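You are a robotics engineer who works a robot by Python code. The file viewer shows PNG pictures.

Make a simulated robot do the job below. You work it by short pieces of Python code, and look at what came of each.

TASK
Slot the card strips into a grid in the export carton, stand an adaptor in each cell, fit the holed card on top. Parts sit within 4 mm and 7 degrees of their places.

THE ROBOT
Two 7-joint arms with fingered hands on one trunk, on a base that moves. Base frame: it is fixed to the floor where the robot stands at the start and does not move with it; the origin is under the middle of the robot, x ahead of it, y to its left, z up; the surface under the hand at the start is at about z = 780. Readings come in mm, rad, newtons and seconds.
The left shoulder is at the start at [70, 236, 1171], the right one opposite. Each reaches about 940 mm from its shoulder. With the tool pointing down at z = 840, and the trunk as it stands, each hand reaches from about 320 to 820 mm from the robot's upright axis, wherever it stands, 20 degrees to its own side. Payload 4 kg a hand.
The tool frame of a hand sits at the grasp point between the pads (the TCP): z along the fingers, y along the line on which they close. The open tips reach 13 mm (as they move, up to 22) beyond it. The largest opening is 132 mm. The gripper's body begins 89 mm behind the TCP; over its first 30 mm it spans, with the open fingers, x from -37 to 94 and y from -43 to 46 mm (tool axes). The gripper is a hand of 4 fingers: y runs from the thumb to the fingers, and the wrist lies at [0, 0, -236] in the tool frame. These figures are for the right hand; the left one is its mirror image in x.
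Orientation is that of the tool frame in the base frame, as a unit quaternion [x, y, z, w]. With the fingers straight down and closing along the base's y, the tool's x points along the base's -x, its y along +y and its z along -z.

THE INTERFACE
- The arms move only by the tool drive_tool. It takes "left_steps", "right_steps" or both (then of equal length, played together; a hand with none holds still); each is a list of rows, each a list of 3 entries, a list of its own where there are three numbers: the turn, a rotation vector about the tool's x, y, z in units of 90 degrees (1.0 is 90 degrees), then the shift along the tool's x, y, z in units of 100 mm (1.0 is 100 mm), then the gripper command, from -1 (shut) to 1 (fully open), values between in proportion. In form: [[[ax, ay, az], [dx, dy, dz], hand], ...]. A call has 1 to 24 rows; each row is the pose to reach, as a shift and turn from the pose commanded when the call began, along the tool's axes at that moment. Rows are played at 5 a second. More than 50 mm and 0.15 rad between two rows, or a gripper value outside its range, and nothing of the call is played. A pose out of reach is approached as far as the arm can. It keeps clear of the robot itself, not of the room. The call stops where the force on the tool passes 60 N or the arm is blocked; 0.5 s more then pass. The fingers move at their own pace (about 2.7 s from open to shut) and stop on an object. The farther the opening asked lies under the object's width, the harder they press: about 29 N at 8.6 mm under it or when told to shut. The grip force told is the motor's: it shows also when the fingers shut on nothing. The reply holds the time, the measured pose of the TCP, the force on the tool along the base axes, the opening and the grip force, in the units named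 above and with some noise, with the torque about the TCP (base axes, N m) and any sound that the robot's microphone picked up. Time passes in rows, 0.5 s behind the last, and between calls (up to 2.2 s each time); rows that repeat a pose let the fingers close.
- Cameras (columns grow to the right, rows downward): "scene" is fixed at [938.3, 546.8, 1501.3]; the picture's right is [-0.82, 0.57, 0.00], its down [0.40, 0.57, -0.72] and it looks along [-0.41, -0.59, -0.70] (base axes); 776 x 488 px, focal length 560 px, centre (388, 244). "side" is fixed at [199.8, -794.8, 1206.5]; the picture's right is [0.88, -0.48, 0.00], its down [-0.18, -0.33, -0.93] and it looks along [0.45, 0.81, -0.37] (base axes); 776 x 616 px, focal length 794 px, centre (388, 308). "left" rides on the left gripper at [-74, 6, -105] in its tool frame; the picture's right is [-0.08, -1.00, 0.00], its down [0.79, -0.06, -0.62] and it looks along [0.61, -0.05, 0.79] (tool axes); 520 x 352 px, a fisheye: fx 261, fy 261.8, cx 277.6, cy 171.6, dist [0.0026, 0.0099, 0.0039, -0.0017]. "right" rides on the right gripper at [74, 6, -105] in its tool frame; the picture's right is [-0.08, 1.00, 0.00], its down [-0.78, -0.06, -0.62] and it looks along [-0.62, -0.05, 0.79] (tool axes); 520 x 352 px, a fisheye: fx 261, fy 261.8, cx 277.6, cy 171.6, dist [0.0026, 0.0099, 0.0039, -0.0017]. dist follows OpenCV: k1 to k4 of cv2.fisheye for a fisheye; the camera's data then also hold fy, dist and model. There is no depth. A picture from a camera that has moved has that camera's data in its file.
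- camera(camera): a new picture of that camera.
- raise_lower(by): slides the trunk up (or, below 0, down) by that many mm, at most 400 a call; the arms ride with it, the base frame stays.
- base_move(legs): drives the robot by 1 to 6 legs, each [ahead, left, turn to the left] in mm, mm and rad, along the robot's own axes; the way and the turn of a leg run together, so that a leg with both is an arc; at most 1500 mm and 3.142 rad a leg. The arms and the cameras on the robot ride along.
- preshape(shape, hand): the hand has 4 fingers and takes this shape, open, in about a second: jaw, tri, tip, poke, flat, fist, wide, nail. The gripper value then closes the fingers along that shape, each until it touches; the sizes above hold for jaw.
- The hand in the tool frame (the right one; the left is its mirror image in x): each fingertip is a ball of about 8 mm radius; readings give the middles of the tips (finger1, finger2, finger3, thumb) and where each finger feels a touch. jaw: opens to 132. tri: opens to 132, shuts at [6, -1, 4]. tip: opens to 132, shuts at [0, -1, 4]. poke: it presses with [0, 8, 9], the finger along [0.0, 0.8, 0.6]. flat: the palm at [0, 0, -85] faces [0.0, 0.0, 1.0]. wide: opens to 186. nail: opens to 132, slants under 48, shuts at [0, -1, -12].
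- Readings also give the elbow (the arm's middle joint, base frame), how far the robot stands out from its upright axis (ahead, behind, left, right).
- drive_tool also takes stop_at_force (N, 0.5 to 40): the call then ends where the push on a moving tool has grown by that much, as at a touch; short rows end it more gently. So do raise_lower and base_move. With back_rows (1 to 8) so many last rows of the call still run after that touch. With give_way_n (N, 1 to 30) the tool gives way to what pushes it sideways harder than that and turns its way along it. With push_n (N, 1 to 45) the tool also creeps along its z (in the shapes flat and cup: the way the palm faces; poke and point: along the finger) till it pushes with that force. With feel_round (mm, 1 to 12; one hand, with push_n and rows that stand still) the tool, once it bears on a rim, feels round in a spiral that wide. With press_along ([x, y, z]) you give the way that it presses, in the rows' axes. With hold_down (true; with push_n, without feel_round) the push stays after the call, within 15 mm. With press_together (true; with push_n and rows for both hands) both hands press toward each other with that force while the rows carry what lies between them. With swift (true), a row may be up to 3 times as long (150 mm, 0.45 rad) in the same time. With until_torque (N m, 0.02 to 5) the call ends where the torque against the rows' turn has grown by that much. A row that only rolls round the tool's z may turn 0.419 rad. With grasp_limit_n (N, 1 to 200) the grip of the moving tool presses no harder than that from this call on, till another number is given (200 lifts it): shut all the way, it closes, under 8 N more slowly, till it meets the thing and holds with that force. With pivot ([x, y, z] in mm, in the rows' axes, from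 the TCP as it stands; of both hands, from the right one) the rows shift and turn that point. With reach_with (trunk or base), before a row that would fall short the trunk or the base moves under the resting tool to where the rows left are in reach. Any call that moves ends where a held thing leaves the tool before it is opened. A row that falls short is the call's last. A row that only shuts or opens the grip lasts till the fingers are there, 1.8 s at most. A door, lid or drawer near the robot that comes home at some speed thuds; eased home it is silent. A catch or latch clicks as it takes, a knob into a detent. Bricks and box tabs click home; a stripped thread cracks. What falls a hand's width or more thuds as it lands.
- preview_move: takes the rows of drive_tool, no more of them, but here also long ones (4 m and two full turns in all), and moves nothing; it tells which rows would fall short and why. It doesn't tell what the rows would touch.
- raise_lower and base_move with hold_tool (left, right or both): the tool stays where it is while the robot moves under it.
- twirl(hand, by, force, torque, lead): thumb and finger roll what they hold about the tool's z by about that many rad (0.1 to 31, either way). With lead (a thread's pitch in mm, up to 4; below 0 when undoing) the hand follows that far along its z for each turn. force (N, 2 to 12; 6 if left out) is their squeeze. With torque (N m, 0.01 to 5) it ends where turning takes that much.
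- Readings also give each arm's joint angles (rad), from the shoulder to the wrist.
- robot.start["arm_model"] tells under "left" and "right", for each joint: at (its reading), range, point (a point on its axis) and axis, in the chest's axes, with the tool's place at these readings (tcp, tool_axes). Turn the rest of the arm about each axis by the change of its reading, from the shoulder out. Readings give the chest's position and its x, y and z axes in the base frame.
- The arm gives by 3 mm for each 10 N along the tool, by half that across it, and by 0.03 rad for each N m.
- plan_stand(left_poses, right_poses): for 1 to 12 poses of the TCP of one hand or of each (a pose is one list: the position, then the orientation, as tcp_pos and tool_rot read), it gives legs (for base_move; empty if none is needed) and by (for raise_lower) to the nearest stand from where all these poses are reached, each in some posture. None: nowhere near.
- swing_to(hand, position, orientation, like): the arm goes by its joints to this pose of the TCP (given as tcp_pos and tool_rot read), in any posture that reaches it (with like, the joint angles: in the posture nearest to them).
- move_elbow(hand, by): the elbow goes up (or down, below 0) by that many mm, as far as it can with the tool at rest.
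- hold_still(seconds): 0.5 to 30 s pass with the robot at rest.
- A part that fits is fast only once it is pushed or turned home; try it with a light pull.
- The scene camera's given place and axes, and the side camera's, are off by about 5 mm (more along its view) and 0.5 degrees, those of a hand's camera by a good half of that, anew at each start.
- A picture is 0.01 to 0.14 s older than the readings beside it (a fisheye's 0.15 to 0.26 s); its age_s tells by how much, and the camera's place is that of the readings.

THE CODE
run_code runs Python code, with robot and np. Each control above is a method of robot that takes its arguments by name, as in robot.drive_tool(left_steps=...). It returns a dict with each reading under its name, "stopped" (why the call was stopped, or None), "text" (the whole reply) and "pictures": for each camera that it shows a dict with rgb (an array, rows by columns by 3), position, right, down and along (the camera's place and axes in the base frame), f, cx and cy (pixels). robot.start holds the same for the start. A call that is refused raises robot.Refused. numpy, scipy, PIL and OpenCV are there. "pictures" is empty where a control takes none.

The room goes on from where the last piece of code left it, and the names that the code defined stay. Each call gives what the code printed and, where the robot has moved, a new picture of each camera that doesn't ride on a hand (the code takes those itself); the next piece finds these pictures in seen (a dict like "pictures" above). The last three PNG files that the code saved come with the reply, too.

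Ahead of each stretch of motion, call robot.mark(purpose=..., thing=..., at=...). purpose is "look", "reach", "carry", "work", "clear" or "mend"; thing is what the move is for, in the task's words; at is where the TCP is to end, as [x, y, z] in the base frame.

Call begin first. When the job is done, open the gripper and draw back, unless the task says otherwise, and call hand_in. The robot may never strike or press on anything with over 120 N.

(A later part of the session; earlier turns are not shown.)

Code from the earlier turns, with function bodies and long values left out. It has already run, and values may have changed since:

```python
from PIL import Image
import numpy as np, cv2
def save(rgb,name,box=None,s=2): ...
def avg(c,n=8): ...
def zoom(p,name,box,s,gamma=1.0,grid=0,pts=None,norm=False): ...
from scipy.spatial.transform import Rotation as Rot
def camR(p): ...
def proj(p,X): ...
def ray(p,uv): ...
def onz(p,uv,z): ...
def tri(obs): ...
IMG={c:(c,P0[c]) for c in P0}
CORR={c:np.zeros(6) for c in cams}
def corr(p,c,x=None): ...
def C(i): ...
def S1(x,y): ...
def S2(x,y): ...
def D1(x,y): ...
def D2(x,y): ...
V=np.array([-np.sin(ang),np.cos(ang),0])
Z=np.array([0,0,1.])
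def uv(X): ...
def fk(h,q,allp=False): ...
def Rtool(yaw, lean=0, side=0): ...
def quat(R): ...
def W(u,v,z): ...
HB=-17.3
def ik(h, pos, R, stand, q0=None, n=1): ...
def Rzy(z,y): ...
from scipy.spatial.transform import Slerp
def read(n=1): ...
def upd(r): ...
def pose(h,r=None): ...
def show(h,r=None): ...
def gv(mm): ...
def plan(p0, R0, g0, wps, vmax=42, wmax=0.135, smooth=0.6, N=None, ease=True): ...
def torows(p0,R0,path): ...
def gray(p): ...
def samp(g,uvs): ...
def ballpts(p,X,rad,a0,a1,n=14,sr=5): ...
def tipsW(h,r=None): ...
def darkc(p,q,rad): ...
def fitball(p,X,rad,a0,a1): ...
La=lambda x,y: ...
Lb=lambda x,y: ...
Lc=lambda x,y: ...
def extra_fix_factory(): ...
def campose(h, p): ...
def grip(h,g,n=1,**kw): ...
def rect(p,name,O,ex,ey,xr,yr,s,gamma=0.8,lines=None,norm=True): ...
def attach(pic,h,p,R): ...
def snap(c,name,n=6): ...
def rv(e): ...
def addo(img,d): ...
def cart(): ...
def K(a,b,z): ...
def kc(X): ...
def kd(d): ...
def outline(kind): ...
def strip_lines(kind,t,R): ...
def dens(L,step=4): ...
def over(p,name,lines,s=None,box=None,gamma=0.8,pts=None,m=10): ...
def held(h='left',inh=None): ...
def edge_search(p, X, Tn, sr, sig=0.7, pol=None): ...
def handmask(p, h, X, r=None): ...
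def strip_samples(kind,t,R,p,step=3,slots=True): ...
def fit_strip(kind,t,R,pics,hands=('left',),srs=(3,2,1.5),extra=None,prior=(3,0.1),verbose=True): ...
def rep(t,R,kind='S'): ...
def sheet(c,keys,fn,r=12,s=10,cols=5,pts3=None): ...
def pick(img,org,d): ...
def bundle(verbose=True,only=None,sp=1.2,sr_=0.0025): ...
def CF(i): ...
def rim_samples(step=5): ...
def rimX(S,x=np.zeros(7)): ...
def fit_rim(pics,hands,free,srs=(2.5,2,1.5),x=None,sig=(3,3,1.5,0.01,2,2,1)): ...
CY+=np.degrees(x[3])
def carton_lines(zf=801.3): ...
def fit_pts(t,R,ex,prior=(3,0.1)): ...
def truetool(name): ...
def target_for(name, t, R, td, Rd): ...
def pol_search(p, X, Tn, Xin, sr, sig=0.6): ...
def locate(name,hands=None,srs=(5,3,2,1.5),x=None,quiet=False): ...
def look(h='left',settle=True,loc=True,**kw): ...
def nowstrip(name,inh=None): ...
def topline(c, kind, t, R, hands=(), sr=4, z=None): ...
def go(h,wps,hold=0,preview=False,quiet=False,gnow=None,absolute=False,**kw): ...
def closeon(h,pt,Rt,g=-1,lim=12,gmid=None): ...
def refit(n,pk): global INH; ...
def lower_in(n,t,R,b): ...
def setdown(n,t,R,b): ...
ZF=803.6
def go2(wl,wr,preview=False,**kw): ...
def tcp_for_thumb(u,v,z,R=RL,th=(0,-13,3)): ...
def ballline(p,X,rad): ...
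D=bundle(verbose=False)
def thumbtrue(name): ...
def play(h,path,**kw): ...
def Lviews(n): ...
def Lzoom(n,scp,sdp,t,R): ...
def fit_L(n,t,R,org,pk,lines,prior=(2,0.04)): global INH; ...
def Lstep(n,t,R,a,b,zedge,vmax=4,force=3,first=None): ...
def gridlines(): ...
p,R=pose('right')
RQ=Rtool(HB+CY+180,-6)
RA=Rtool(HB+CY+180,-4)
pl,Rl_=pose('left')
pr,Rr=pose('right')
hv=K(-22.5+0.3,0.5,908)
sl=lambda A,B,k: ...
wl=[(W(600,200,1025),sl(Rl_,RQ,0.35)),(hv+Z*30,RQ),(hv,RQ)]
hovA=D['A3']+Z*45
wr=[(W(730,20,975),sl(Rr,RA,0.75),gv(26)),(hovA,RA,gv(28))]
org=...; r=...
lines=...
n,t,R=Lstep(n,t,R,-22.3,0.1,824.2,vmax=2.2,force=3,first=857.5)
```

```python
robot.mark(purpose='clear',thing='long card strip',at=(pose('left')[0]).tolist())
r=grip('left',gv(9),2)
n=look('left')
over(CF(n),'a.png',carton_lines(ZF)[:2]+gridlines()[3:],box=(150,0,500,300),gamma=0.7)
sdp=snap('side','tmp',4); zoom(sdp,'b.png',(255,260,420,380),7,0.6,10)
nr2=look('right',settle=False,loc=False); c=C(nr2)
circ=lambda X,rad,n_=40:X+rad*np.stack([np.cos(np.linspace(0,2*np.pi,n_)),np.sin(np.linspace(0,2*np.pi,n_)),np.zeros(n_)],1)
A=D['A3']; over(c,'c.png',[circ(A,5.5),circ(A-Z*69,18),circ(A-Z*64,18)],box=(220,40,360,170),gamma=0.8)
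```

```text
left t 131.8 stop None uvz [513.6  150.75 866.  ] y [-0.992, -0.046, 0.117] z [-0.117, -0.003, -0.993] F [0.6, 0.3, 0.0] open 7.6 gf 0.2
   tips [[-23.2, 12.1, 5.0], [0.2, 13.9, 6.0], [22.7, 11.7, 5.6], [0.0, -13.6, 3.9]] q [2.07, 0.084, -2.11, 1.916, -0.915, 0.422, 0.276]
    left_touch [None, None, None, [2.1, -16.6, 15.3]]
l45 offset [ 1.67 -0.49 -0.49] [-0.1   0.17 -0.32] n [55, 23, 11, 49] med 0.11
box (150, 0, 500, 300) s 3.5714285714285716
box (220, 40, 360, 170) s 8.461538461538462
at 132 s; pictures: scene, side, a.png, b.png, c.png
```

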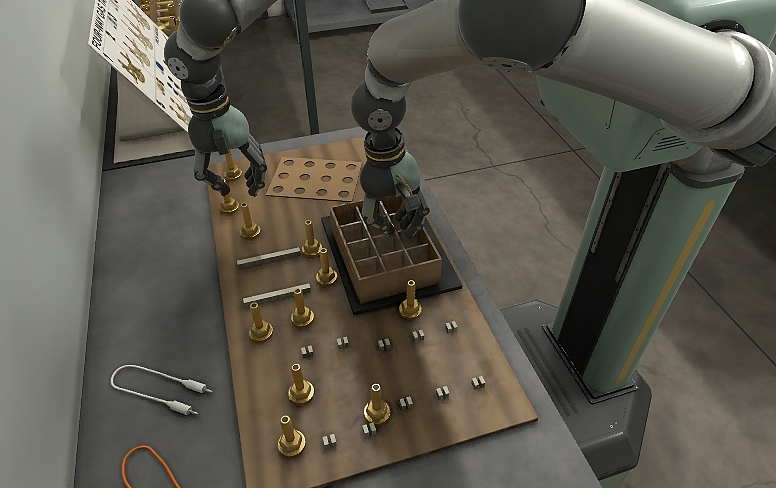

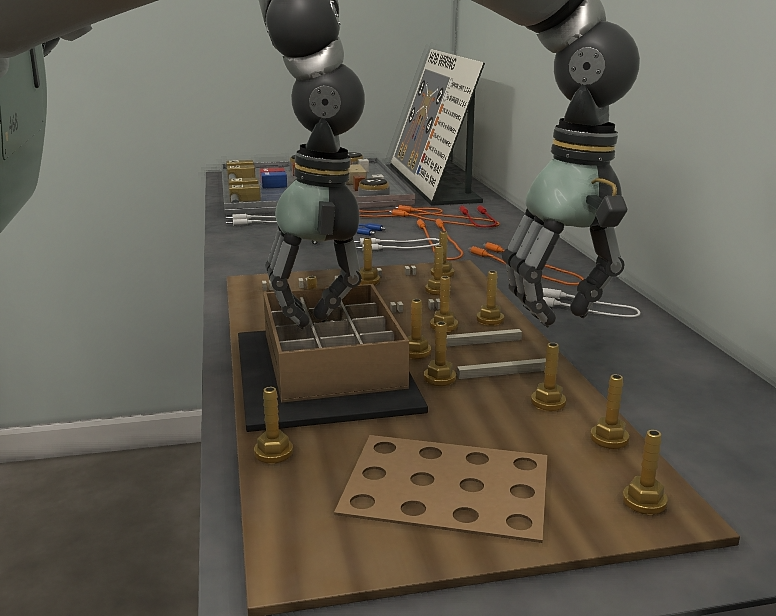

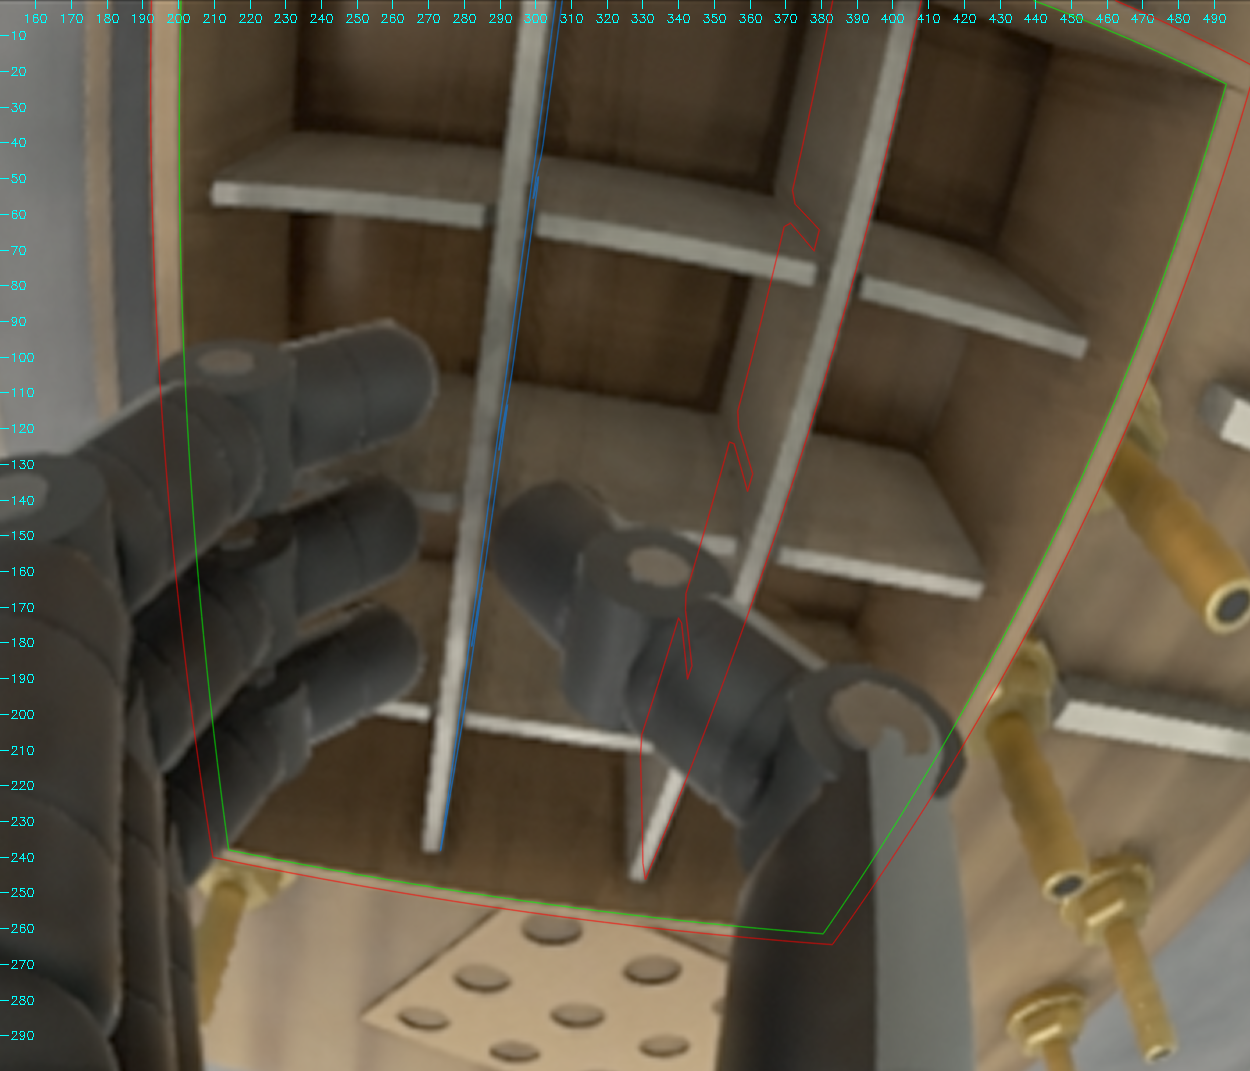

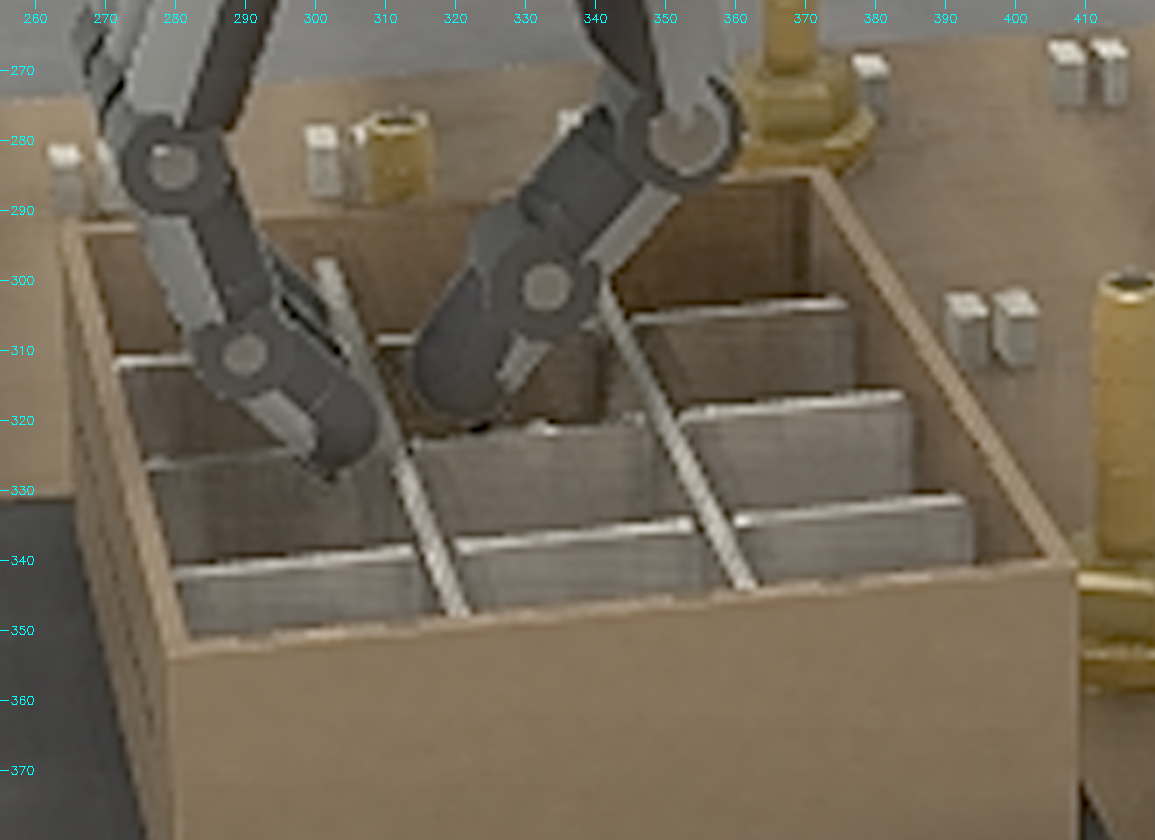

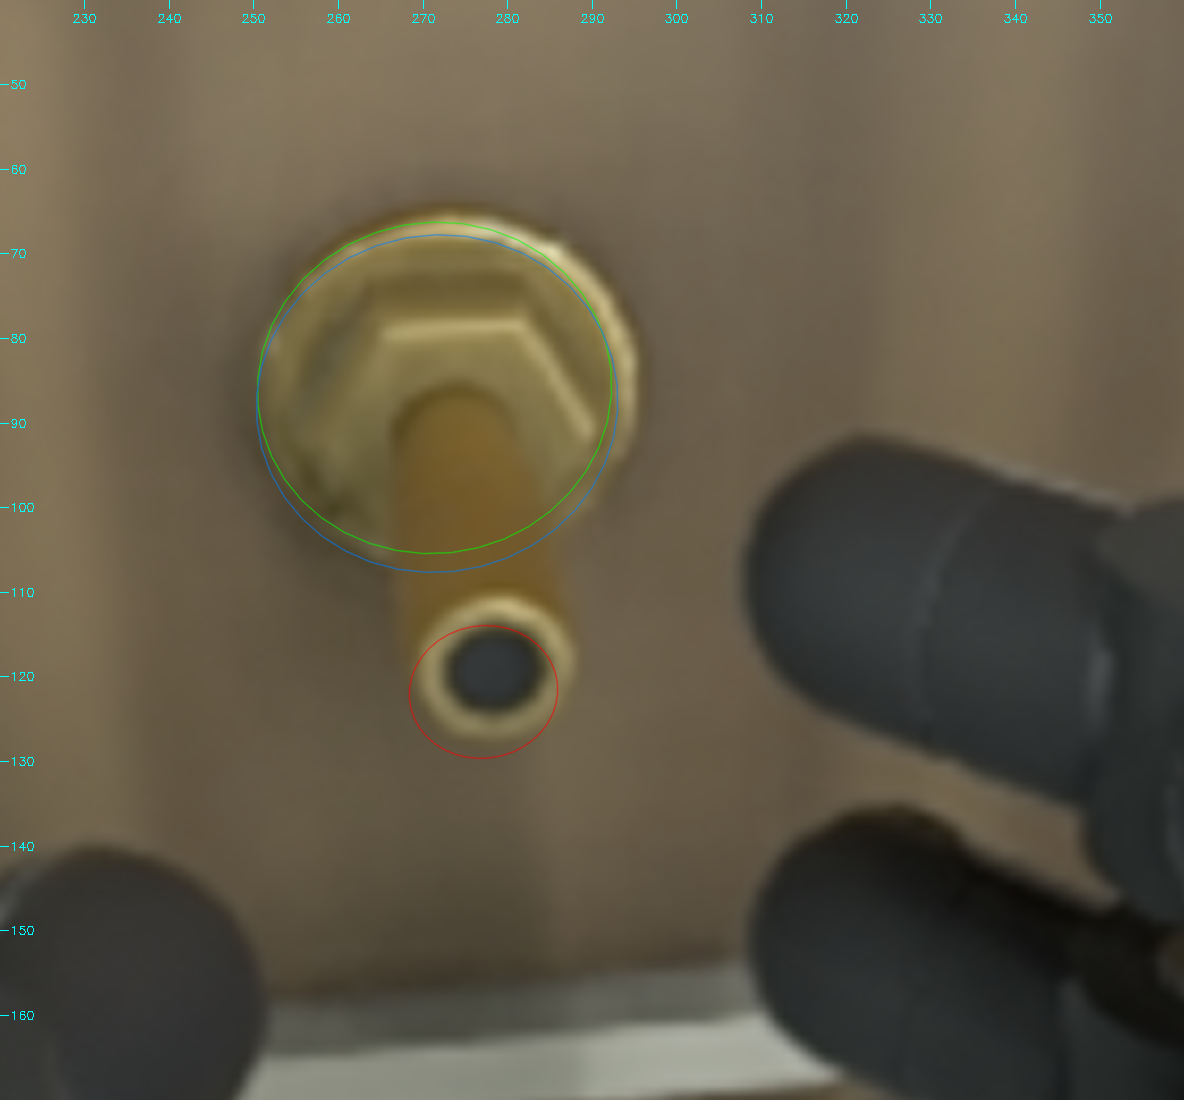

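```python
import inspect
print(CORR, list(IMG.keys()))
for k in D: print(k, uv(D[k]))
```

```text
{'scene': array([  5.51,   1.31, -11.86,   0.01,   0.01,  -0.  ]), 'side': array([ 0.4 ,  1.22,  1.04, -0.  , -0.  , -0.  ]), 'left': array([ 0.7 ,  1.33, -0.73,  0.  ,  0.  , -0.  ]), 'right': array([-1.38, -1.24,  4.02, -0.  , -0.  , -0.  ])} ['scene', 'side', 'left', 'right', 'l1', 'r1', 'l2', 'l3', 'l4', 'sd4', 'sc4', 'l5', 'l6', 'l11', 'l12', 'tmp', 'l13', 'l14', 'l15', 'l16', 'l17', 'l18', 'l19', 'l20', 'l21', 'l22', 'l23', 'r24', 'r25', 'r26', 'r27', 'r28', 'l29', 'sc_h', 'sd_h', 'l30', 'l31', 'l32', 'sc_l32', 'sd_l32', 'l33', 'sc_l33', 'sd_l33', 'l34', 'sc_l34', 'sd_l34', 'l35', 'sc_l35', 'sd_l35', 'l36', 'r37', 'r38', 'r39', 'l40', 'l41', 'l42', 'sc_l42', 'sd_l42', 'l43', 'sc_l43', 'sd_l43', 'l44', 'sc_l44', 'sd_l44', 'l45', 'r46']
A1 [ 765.05 -175.92  860.62]
A2 [783.78 -72.77 860.62]
A3 [753.62  10.27 860.61]
A4 [654.09  90.3  860.62]
A5 [644.19 165.15 860.61]
A6 [700.46 238.09 860.59]
A7 [767.91 246.49 860.63]
A8 [728.33 371.59 860.62]
A9 [755.32 442.93 860.63]
A10 [633.9  433.16 860.59]
A11 [530.79 274.91 860.61]
A12 [455.34 -30.49 860.61]
c1 [ 658.02 -209.06  793.52]
c2 [ 498.72 -137.46  793.52]
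c3 [551.48 -18.81 793.52]
c4 [711.18 -90.39 793.52]
k1 [609.42  58.03 857.28]
k2 [471.06  56.66 857.23]
k3 [466.61 239.87 857.34]
k4 [606.23 242.87 857.29]
m3 [432.26 256.33 797.77]
m1 [620.57  16.5  798.78]
m2 [431.65  17.1  798.14]
h00 [ 647.96 -183.2   793.54]
h01 [ 607.02 -164.5   793.53]
h02 [ 565.88 -145.89  793.53]
h03 [ 524.92 -127.35  793.54]
h10 [ 666.52 -141.61  793.51]
h11 [ 625.24 -123.43  793.54]
h12 [ 584.13 -105.    793.53]
h13 [543.28 -86.36 793.53]
h20 [ 684.55 -100.59  793.53]
h21 [643.78 -82.42 793.52]
h22 [602.69 -63.75 793.52]
h23 [561.59 -45.39 793.5 ]
L1 top -y [791.89  22.5  836.54]
L1 top +y [792.89 196.37 836.45]
L1 s1 [792.69  64.69 836.46]
L1 s2 [792.66 109.38 836.48]
L1 s3 [792.79 154.57 836.52]
L2 top -y [813.08  29.29 836.53]
L2 top +y [811.81 203.1  836.48]
L2 s1 [812.83  71.29 836.48]
L2 s2 [812.63 116.22 836.48]
L2 s3 [812.27 161.27 836.44]
S1 +y [481.22 444.75 836.55]
S2 +y [536.27 444.59 836.6 ]
S3 +y [591.3  444.67 836.53]
S1 -y [481.26 317.23 836.52]
S2 -y [536.56 316.58 836.44]
S3 -y [591.69 317.2  836.53]
S1 s2 [481.21 403.42 836.49]
S2 s2 [536.25 403.53 836.53]
S3 s2 [591.35 403.58 836.46]
S3 s1 [591.25 358.51 836.45]
clip a [651.19 306.25 802.85]
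clip b [706.14 306.53 803.07]
clip d [706.12 454.91 802.84]
at 132 s; pictures: none, as the robot has not moved
```

```python
from PIL import Image
for c,n in (('scene','sc_a'),('side','sd_a'),('right','r_a')):
    snap(c,n,6)
    im=Image.fromarray(np.clip(IMG[n][1]['rgb'],0,255).astype(np.uint8)); im=im.resize((im.width*2,im.height*2),Image.LANCZOS); im.save(n+'.png')
show('left'); show('right')
```

```text
left t 132.3 stop None uvz [513.6  150.75 866.  ] y [-0.992, -0.046, 0.117] z [-0.117, -0.003, -0.993] F [-0.3, 0.2, 0.5] open 7.7 gf 0.0
   tips [[-23.2, 12.1, 5.0], [0.2, 13.9, 6.0], [22.7, 11.7, 5.6], [0.0, -13.6, 3.9]] q [2.07, 0.084, -2.11, 1.916, -0.915, 0.422, 0.276]
    left_touch [None, None, None, [2.4, -16.0, 14.2]]
right t 132.3 stop None uvz [755.34   8.5  905.6 ] y [-0.997, -0.019, 0.072] z [-0.072, -0.005, -0.997] F [-0.2, -0.3, 0.0] open 26.3 gf 0.0
   tips [[23.1, 21.9, 6.3], [0.0, 22.5, 7.2], [-23.7, 22.4, 6.1], [0.3, -22.5, 4.3]] q [1.957, 0.154, -2.304, 1.073, -1.203, 0.696, -0.703]
at 132 s; pictures: sc_a.png, sd_a.png, r_a.png
```

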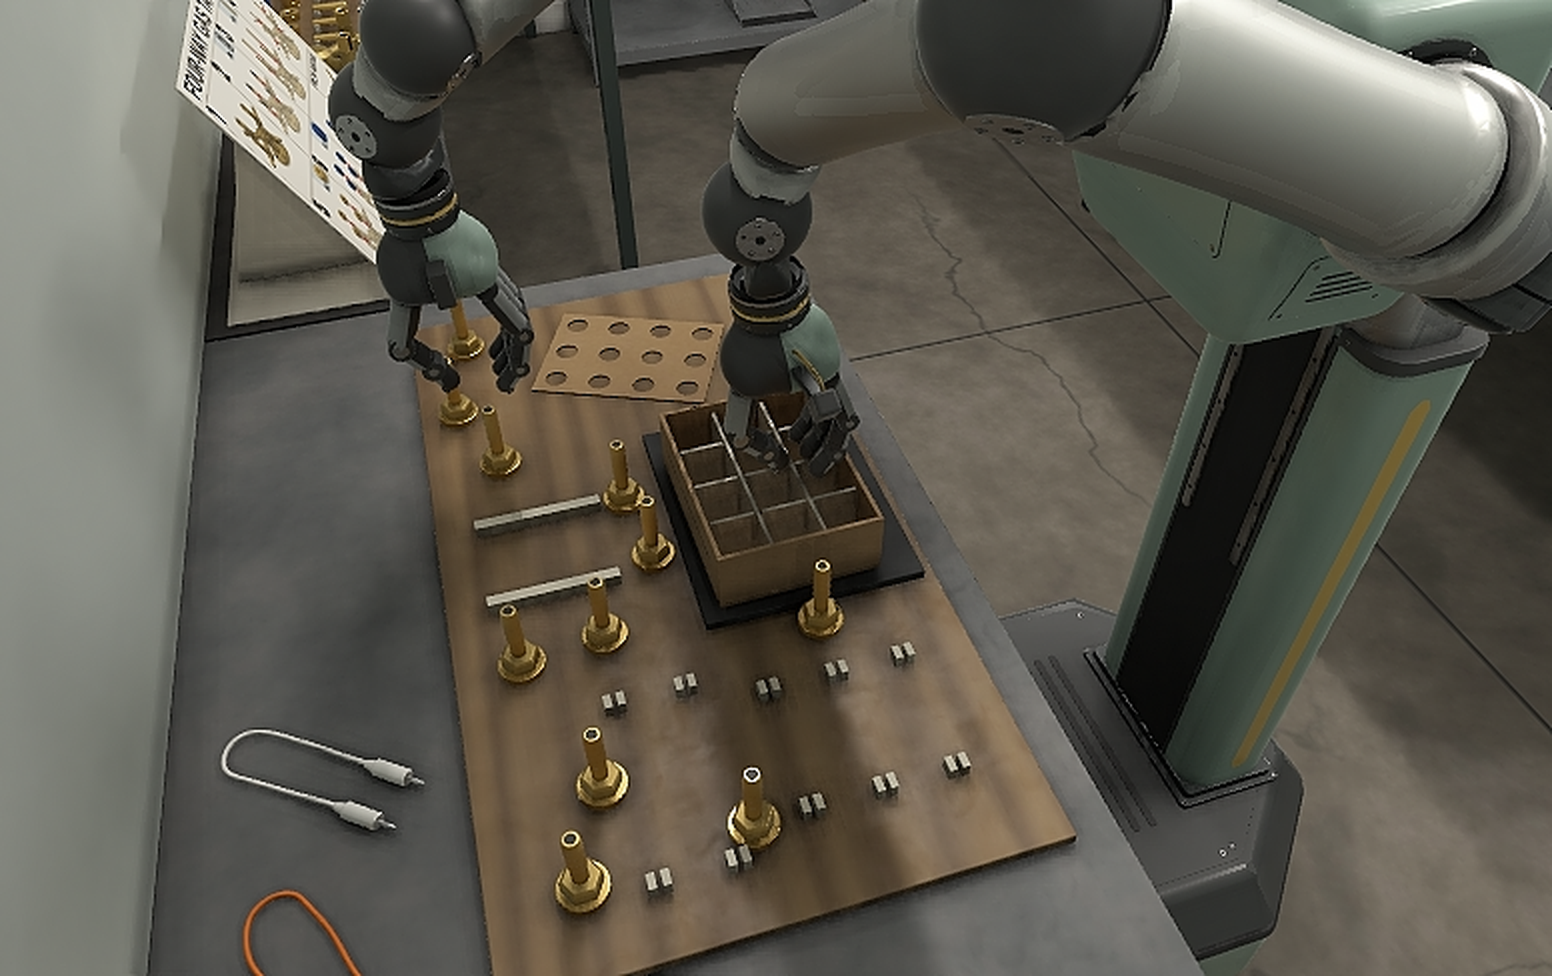

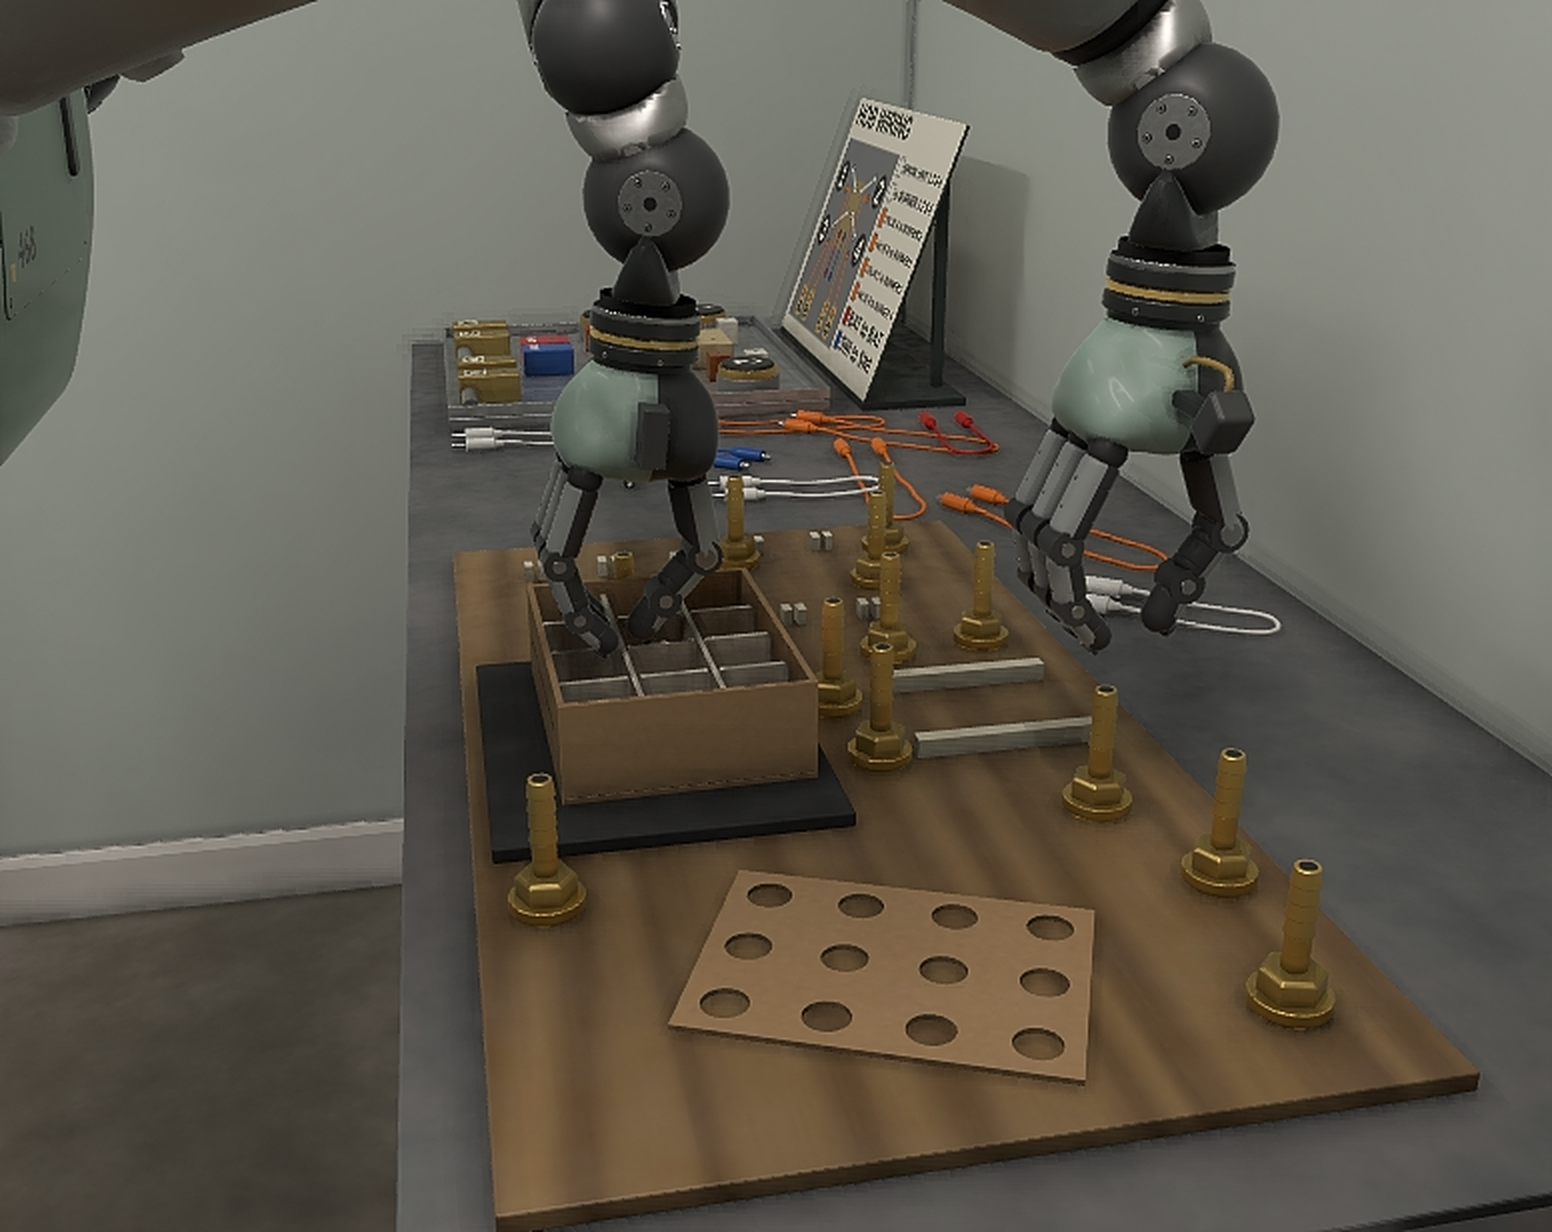

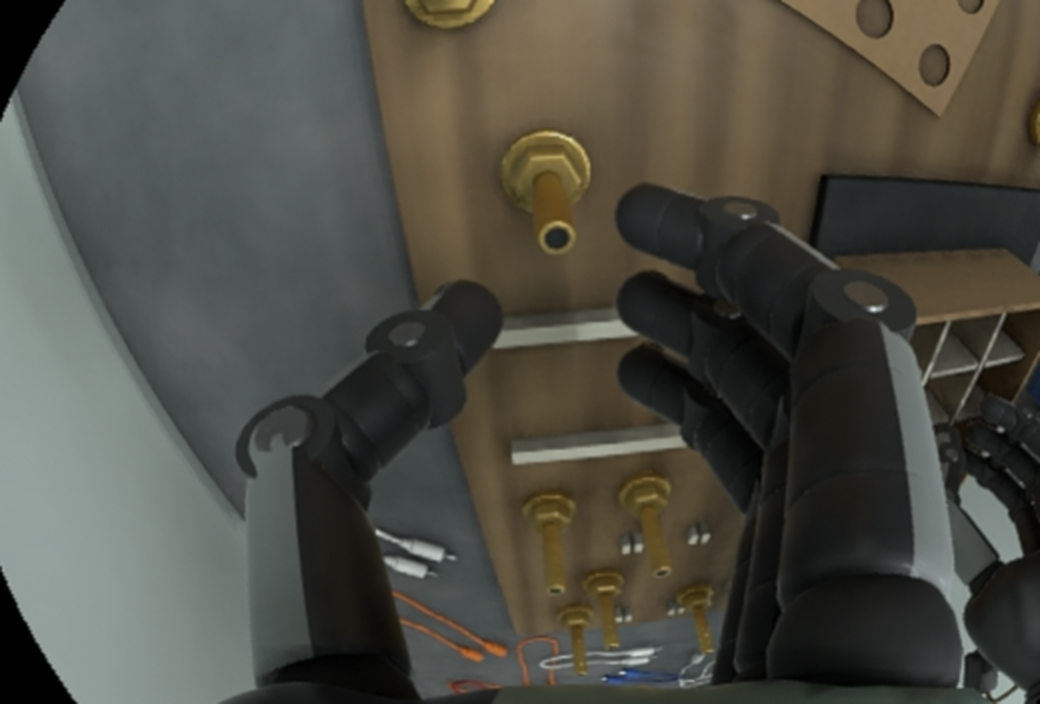

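```python
snap('side','sd_b',16); snap('right','r_b',16)
p=C('sd_b')
ims=[]
for k in ('A1','A12'):
    X=D[k].copy(); X[2]=791.5
    d=X-p['position']; d[2]=0; d/=np.linalg.norm(d); ex=np.cross(d,Z)
    ims.append(rect(p,None,X,ex,Z,(-25,25),(-12,78),11,gamma=0.8))
Image.fromarray(np.hstack(ims)).save('a.png')
p=C('r_b')
X=D['A3'].copy(); B=X.copy(); B[2]=791.5
over(p,'b.png',[circ(X,6),circ(B,19),circ(B+3*Z,19)],box=(235,55,315,135),s=12,gamma=0.8)
```

```text
box (235, 55, 315, 135) s 12
at 132 s; pictures: a.png, b.png
```

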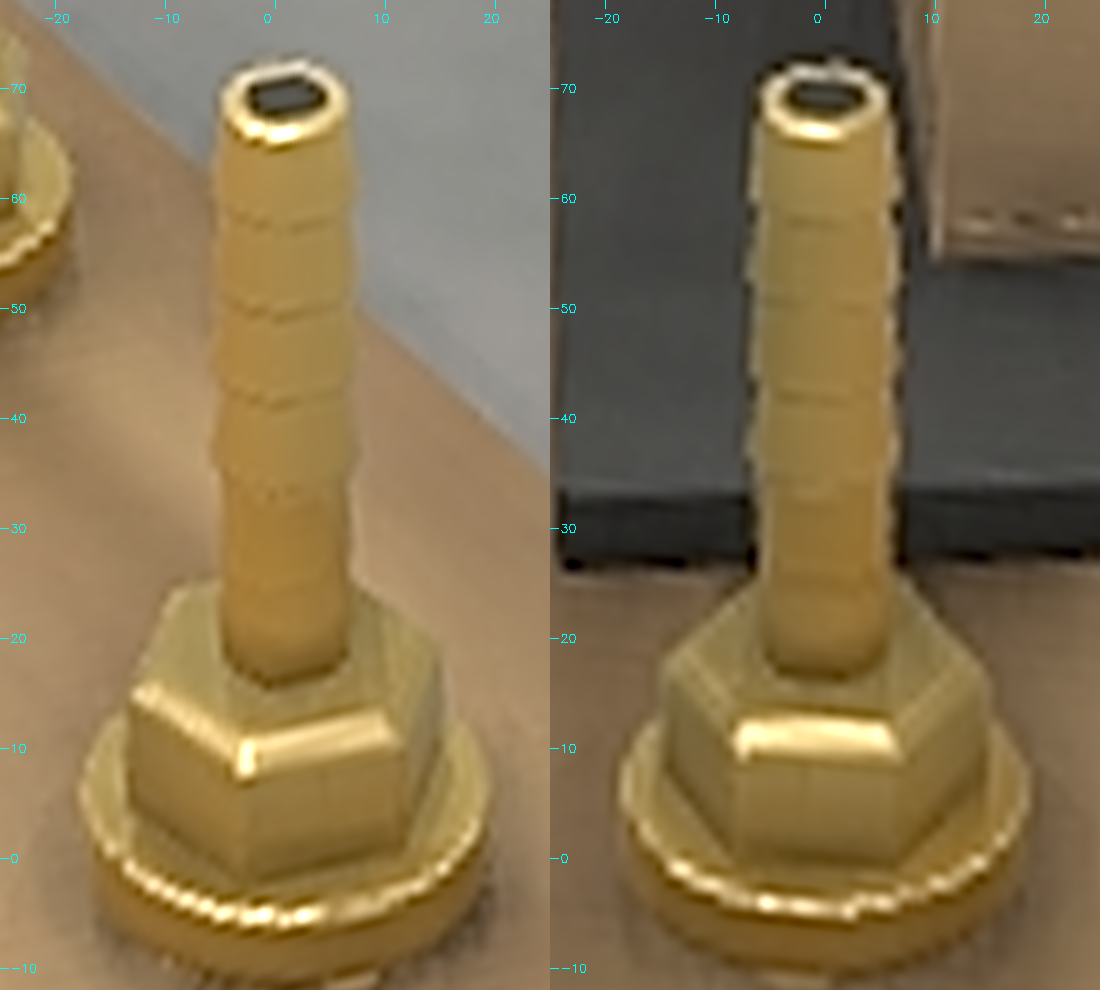

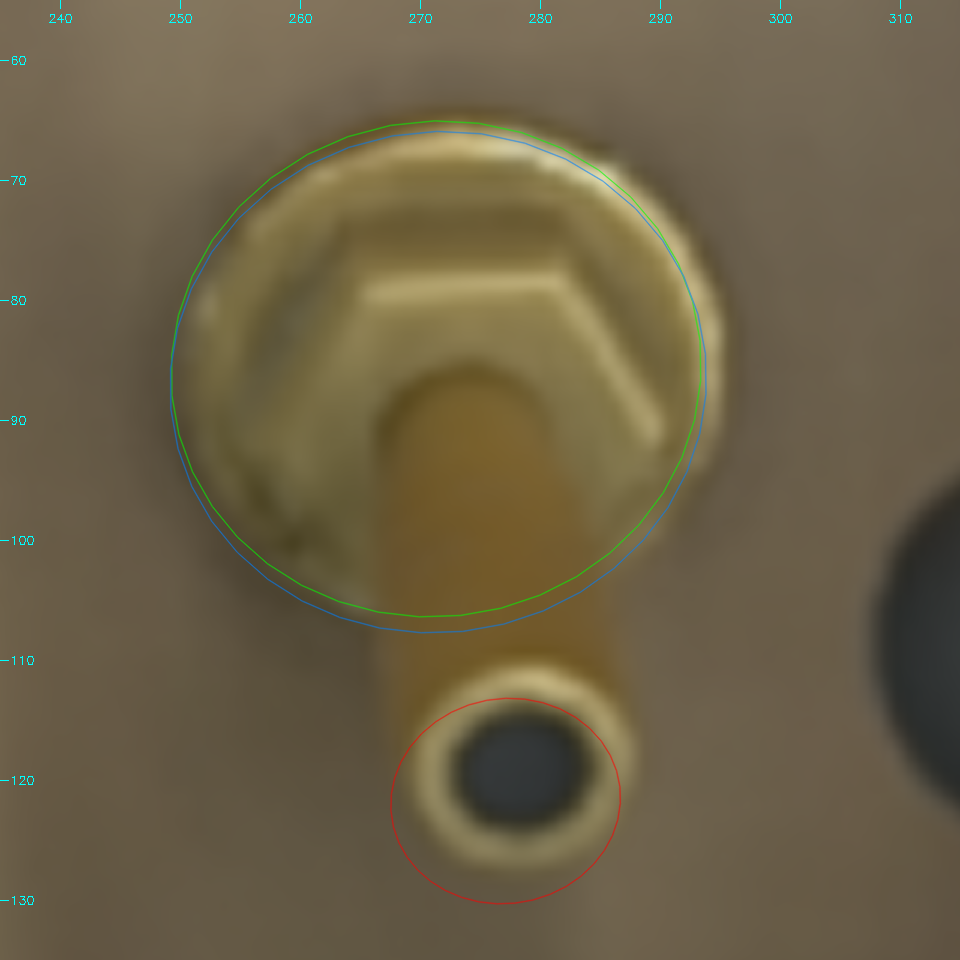

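```python
def sph(p,X,r,n=40):
    d=X-p['position']; L=np.linalg.norm(d); d=d/L; e1=np.cross(d,[0.3,0.2,1]); e1/=np.linalg.norm(e1); e2=np.cross(d,e1)
    t=np.linspace(0,2*np.pi,n); return X-d*r*r/L+r*np.sqrt(1-r*r/L/L)*(np.cos(t)[:,None]*e1+np.sin(t)[:,None]*e2)
p=C('r_b'); T=tipsW('right')
q=darkc(p,(278.5,119),7); X=onz(p,q,860.6); print(q,uv(X),uv(D['A3']))
B=X.copy(); B[2]=791.5
over(p,'b.png',[sph(p,T[i],8 if i<3 else 9) for i in range(4)]+[circ(X,5.7),circ(B,18.6),circ(B+6*Z,18.6)],box=(200,55,360,215),s=7,gamma=0.6)
tp,R=pose('right'); print('cam in tool',R.T@(p['position']-tp))
```

```text
[278.69 119.3 ] [752.56   8.56 860.6 ] [753.62  10.27 860.61]
box (200, 55, 360, 215) s 7
cam in tool [  72.6     4.52 -101.07]
at 132 s; pictures: b.png
```

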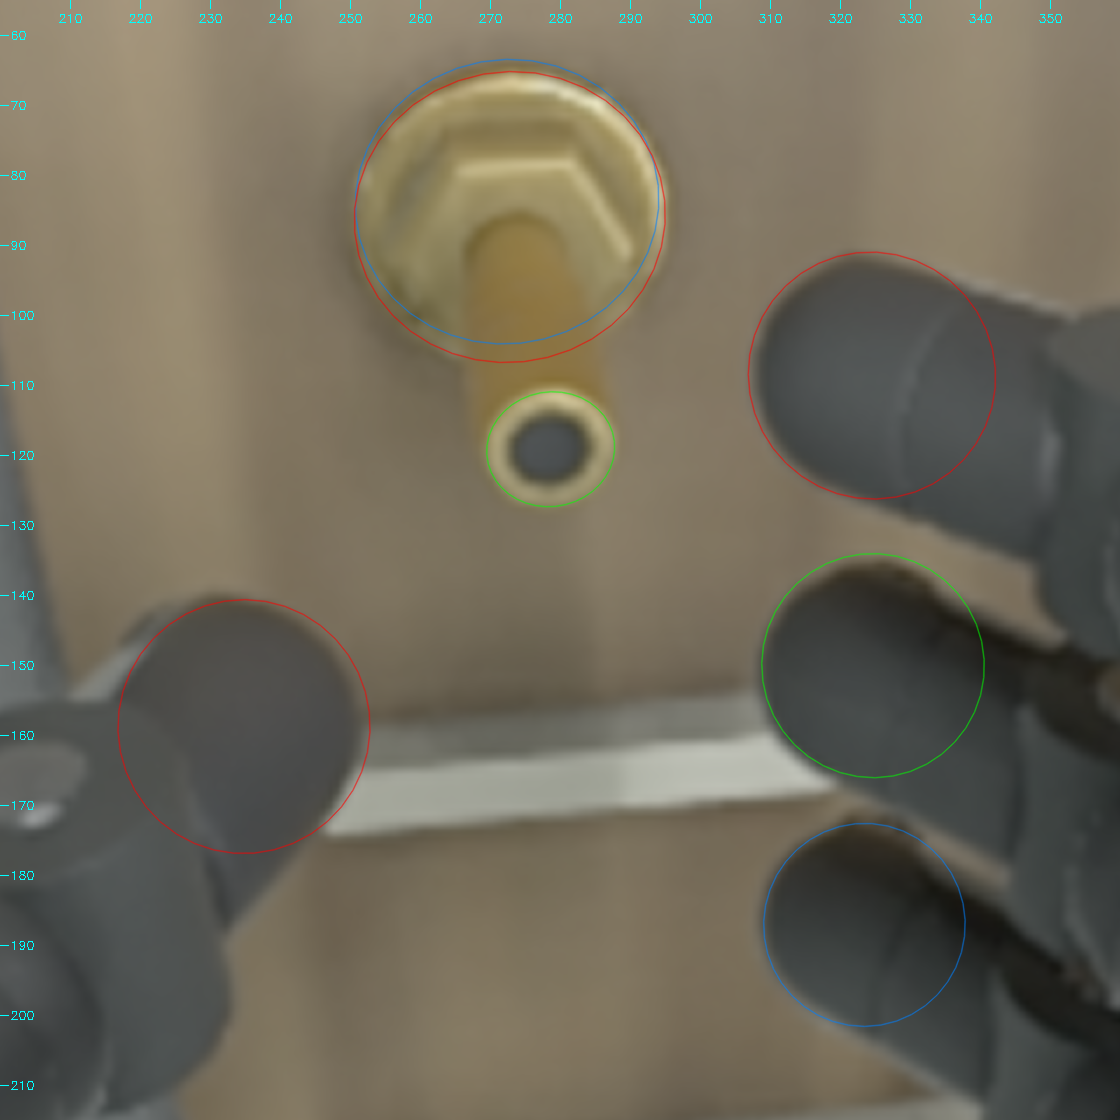

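```python
PIN=np.array([0,-0.5,5.0]); ZT=860.6
def pinch_t(X,depth=6.5,R=None): return X-depth*Z-(RA if R is None else R)@PIN
pt=pinch_t(X); print(uv(pt))
robot.mark(purpose='reach',thing='adaptor',at=pt.round(1).tolist())
go('right',[(pt+18*Z,RA,gv(26)),(pt,RA,gv(26))],vmax=22)
closeon('right',pt,RA,g=-1,lim=14)
n=look('right',settle=False,loc=False)
p=C(n); T=tipsW('right'); B=X.copy(); B[2]=791.5
over(p,'b.png',[sph(p,T[i],8 if i<3 else 9) for i in range(4)]+[circ(X,5.7),circ(B,18.6),circ(B+6*Z,18.6)],box=(200,55,360,215),s=6,gamma=0.6)
tp,R=pose('right'); print(n,'top in tool',R.T@(X-tp))
```

```text
[752.41   8.55 859.12]
right t 133.6 stop None uvz [754.31  10.49 858.8 ] y [-0.998, -0.019, 0.062] z [-0.062, 0.003, -0.998] F [0.2, 0.6, -1.0] open 24.8 gf 0.1
   tips [[22.5, 21.4, 5.0], [0.0, 20.8, 6.5], [-22.9, 20.7, 4.8], [0.3, -22.5, 4.3]] q [1.88, 0.182, -2.283, 1.1, -1.143, 0.607, -0.663]
   err [ 1.9   1.93 -0.32] [ 0.24 -0.44  0.09] vs cmd [-0.96  1.1  -0.53]
right t 135.3 stop None uvz [753.67   8.82 860.4 ] y [-0.997, -0.016, 0.072] z [-0.072, -0.004, -0.997] F [1.0, -0.8, 0.7] open 1.7 gf 13.8
   tips [[22.7, 2.3, 2.7], [-0.5, 8.8, 5.4], [-22.6, 2.7, 3.1], [-0.6, -4.5, 0.7]] q [1.88, 0.175, -2.29, 1.089, -1.152, 0.621, -0.668]
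    right_touch [None, [-3.7, 6.6, 4.7], [-16.7, 3.1, 2.9], [-3.7, -0.2, 2.9]]
box (200, 55, 360, 215) s 6
r47 top in tool [ 0.25  1.13 -0.12]
at 135 s; pictures: scene, side, b.png
```

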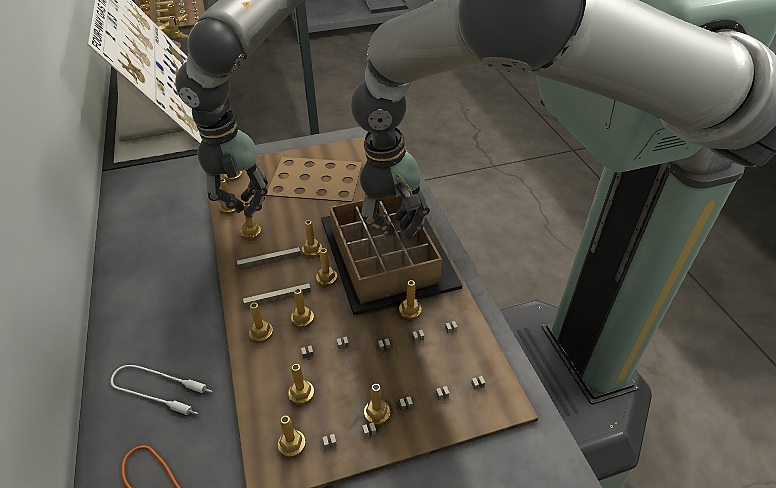

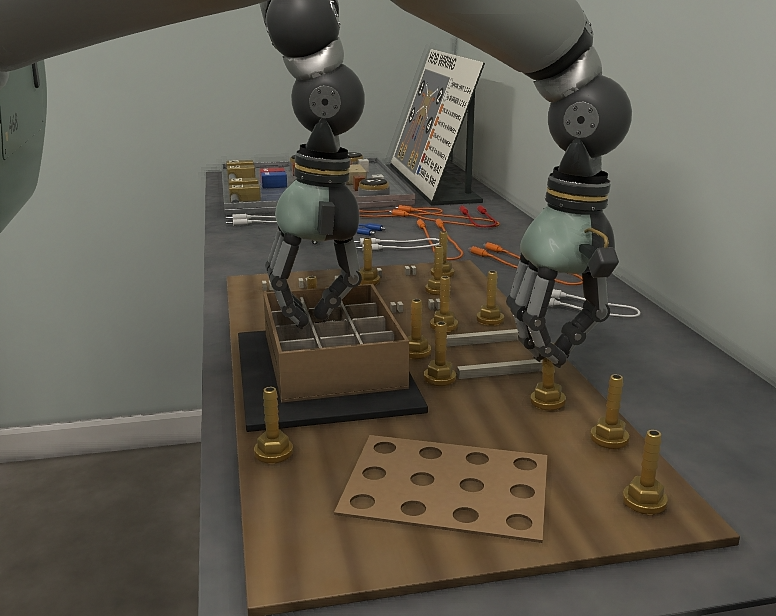

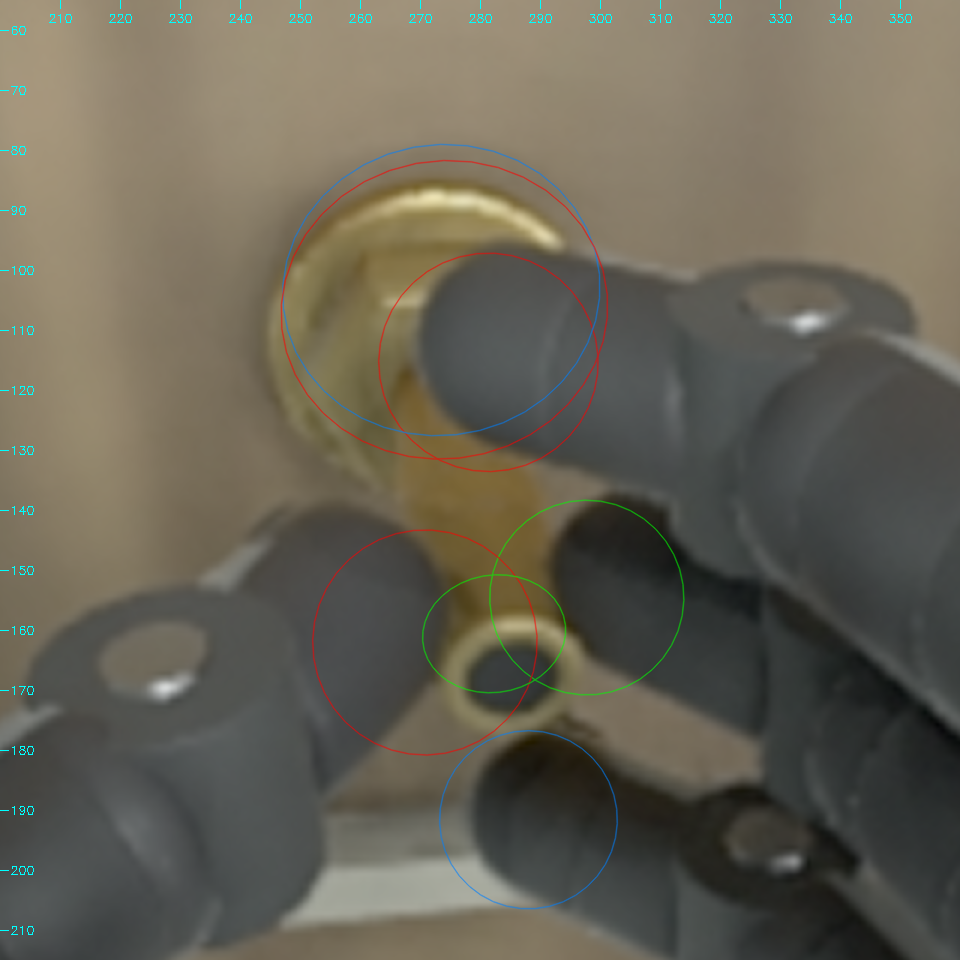

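```python
n=look('right',settle=True,loc=False); show('right')
p=C(n); T=tipsW('right')
over(p,'b.png',[sph(p,T[i],8 if i<3 else 9) for i in range(4)]+[circ(X,5.7),circ(B,18.6),circ(B+6*Z,18.6)],box=(200,55,360,215),s=6,gamma=0.6)
snap('side','tmp',8); a=over(C('tmp'),None,[circ(X,5.7),circ(B,18.6)],box=(500,310,600,420),s=6,gamma=0.7)
snap('scene','tmp',8); b=over(C('tmp'),None,[circ(X,5.7),circ(B,18.6)],box=(215,180,285,250),s=660/70,gamma=0.7)
Image.fromarray(np.hstack([a[:659],b[:659]])).save('a.png')
```

```text
right t 135.8 stop None uvz [753.86   8.88 860.6 ] y [-0.997, -0.016, 0.072] z [-0.072, -0.004, -0.997] F [0.0, -0.6, 0.3] open 0.0 gf 9.2
   tips [[22.7, 2.3, 2.7], [-0.1, 9.6, 6.8], [-22.6, 2.7, 3.1], [-0.6, -3.8, 0.6]] q [1.88, 0.175, -2.29, 1.089, -1.152, 0.621, -0.668]
    right_touch [None, [-3.7, 5.5, 5.4], [-17.2, 4.2, 2.7], [-4.3, 1.1, 2.5]]
box (200, 55, 360, 215) s 6
box (500, 310, 600, 420) s 6
box (215, 180, 285, 250) s 9.428571428571429
at 136 s; pictures: scene, side, b.png, a.png
```

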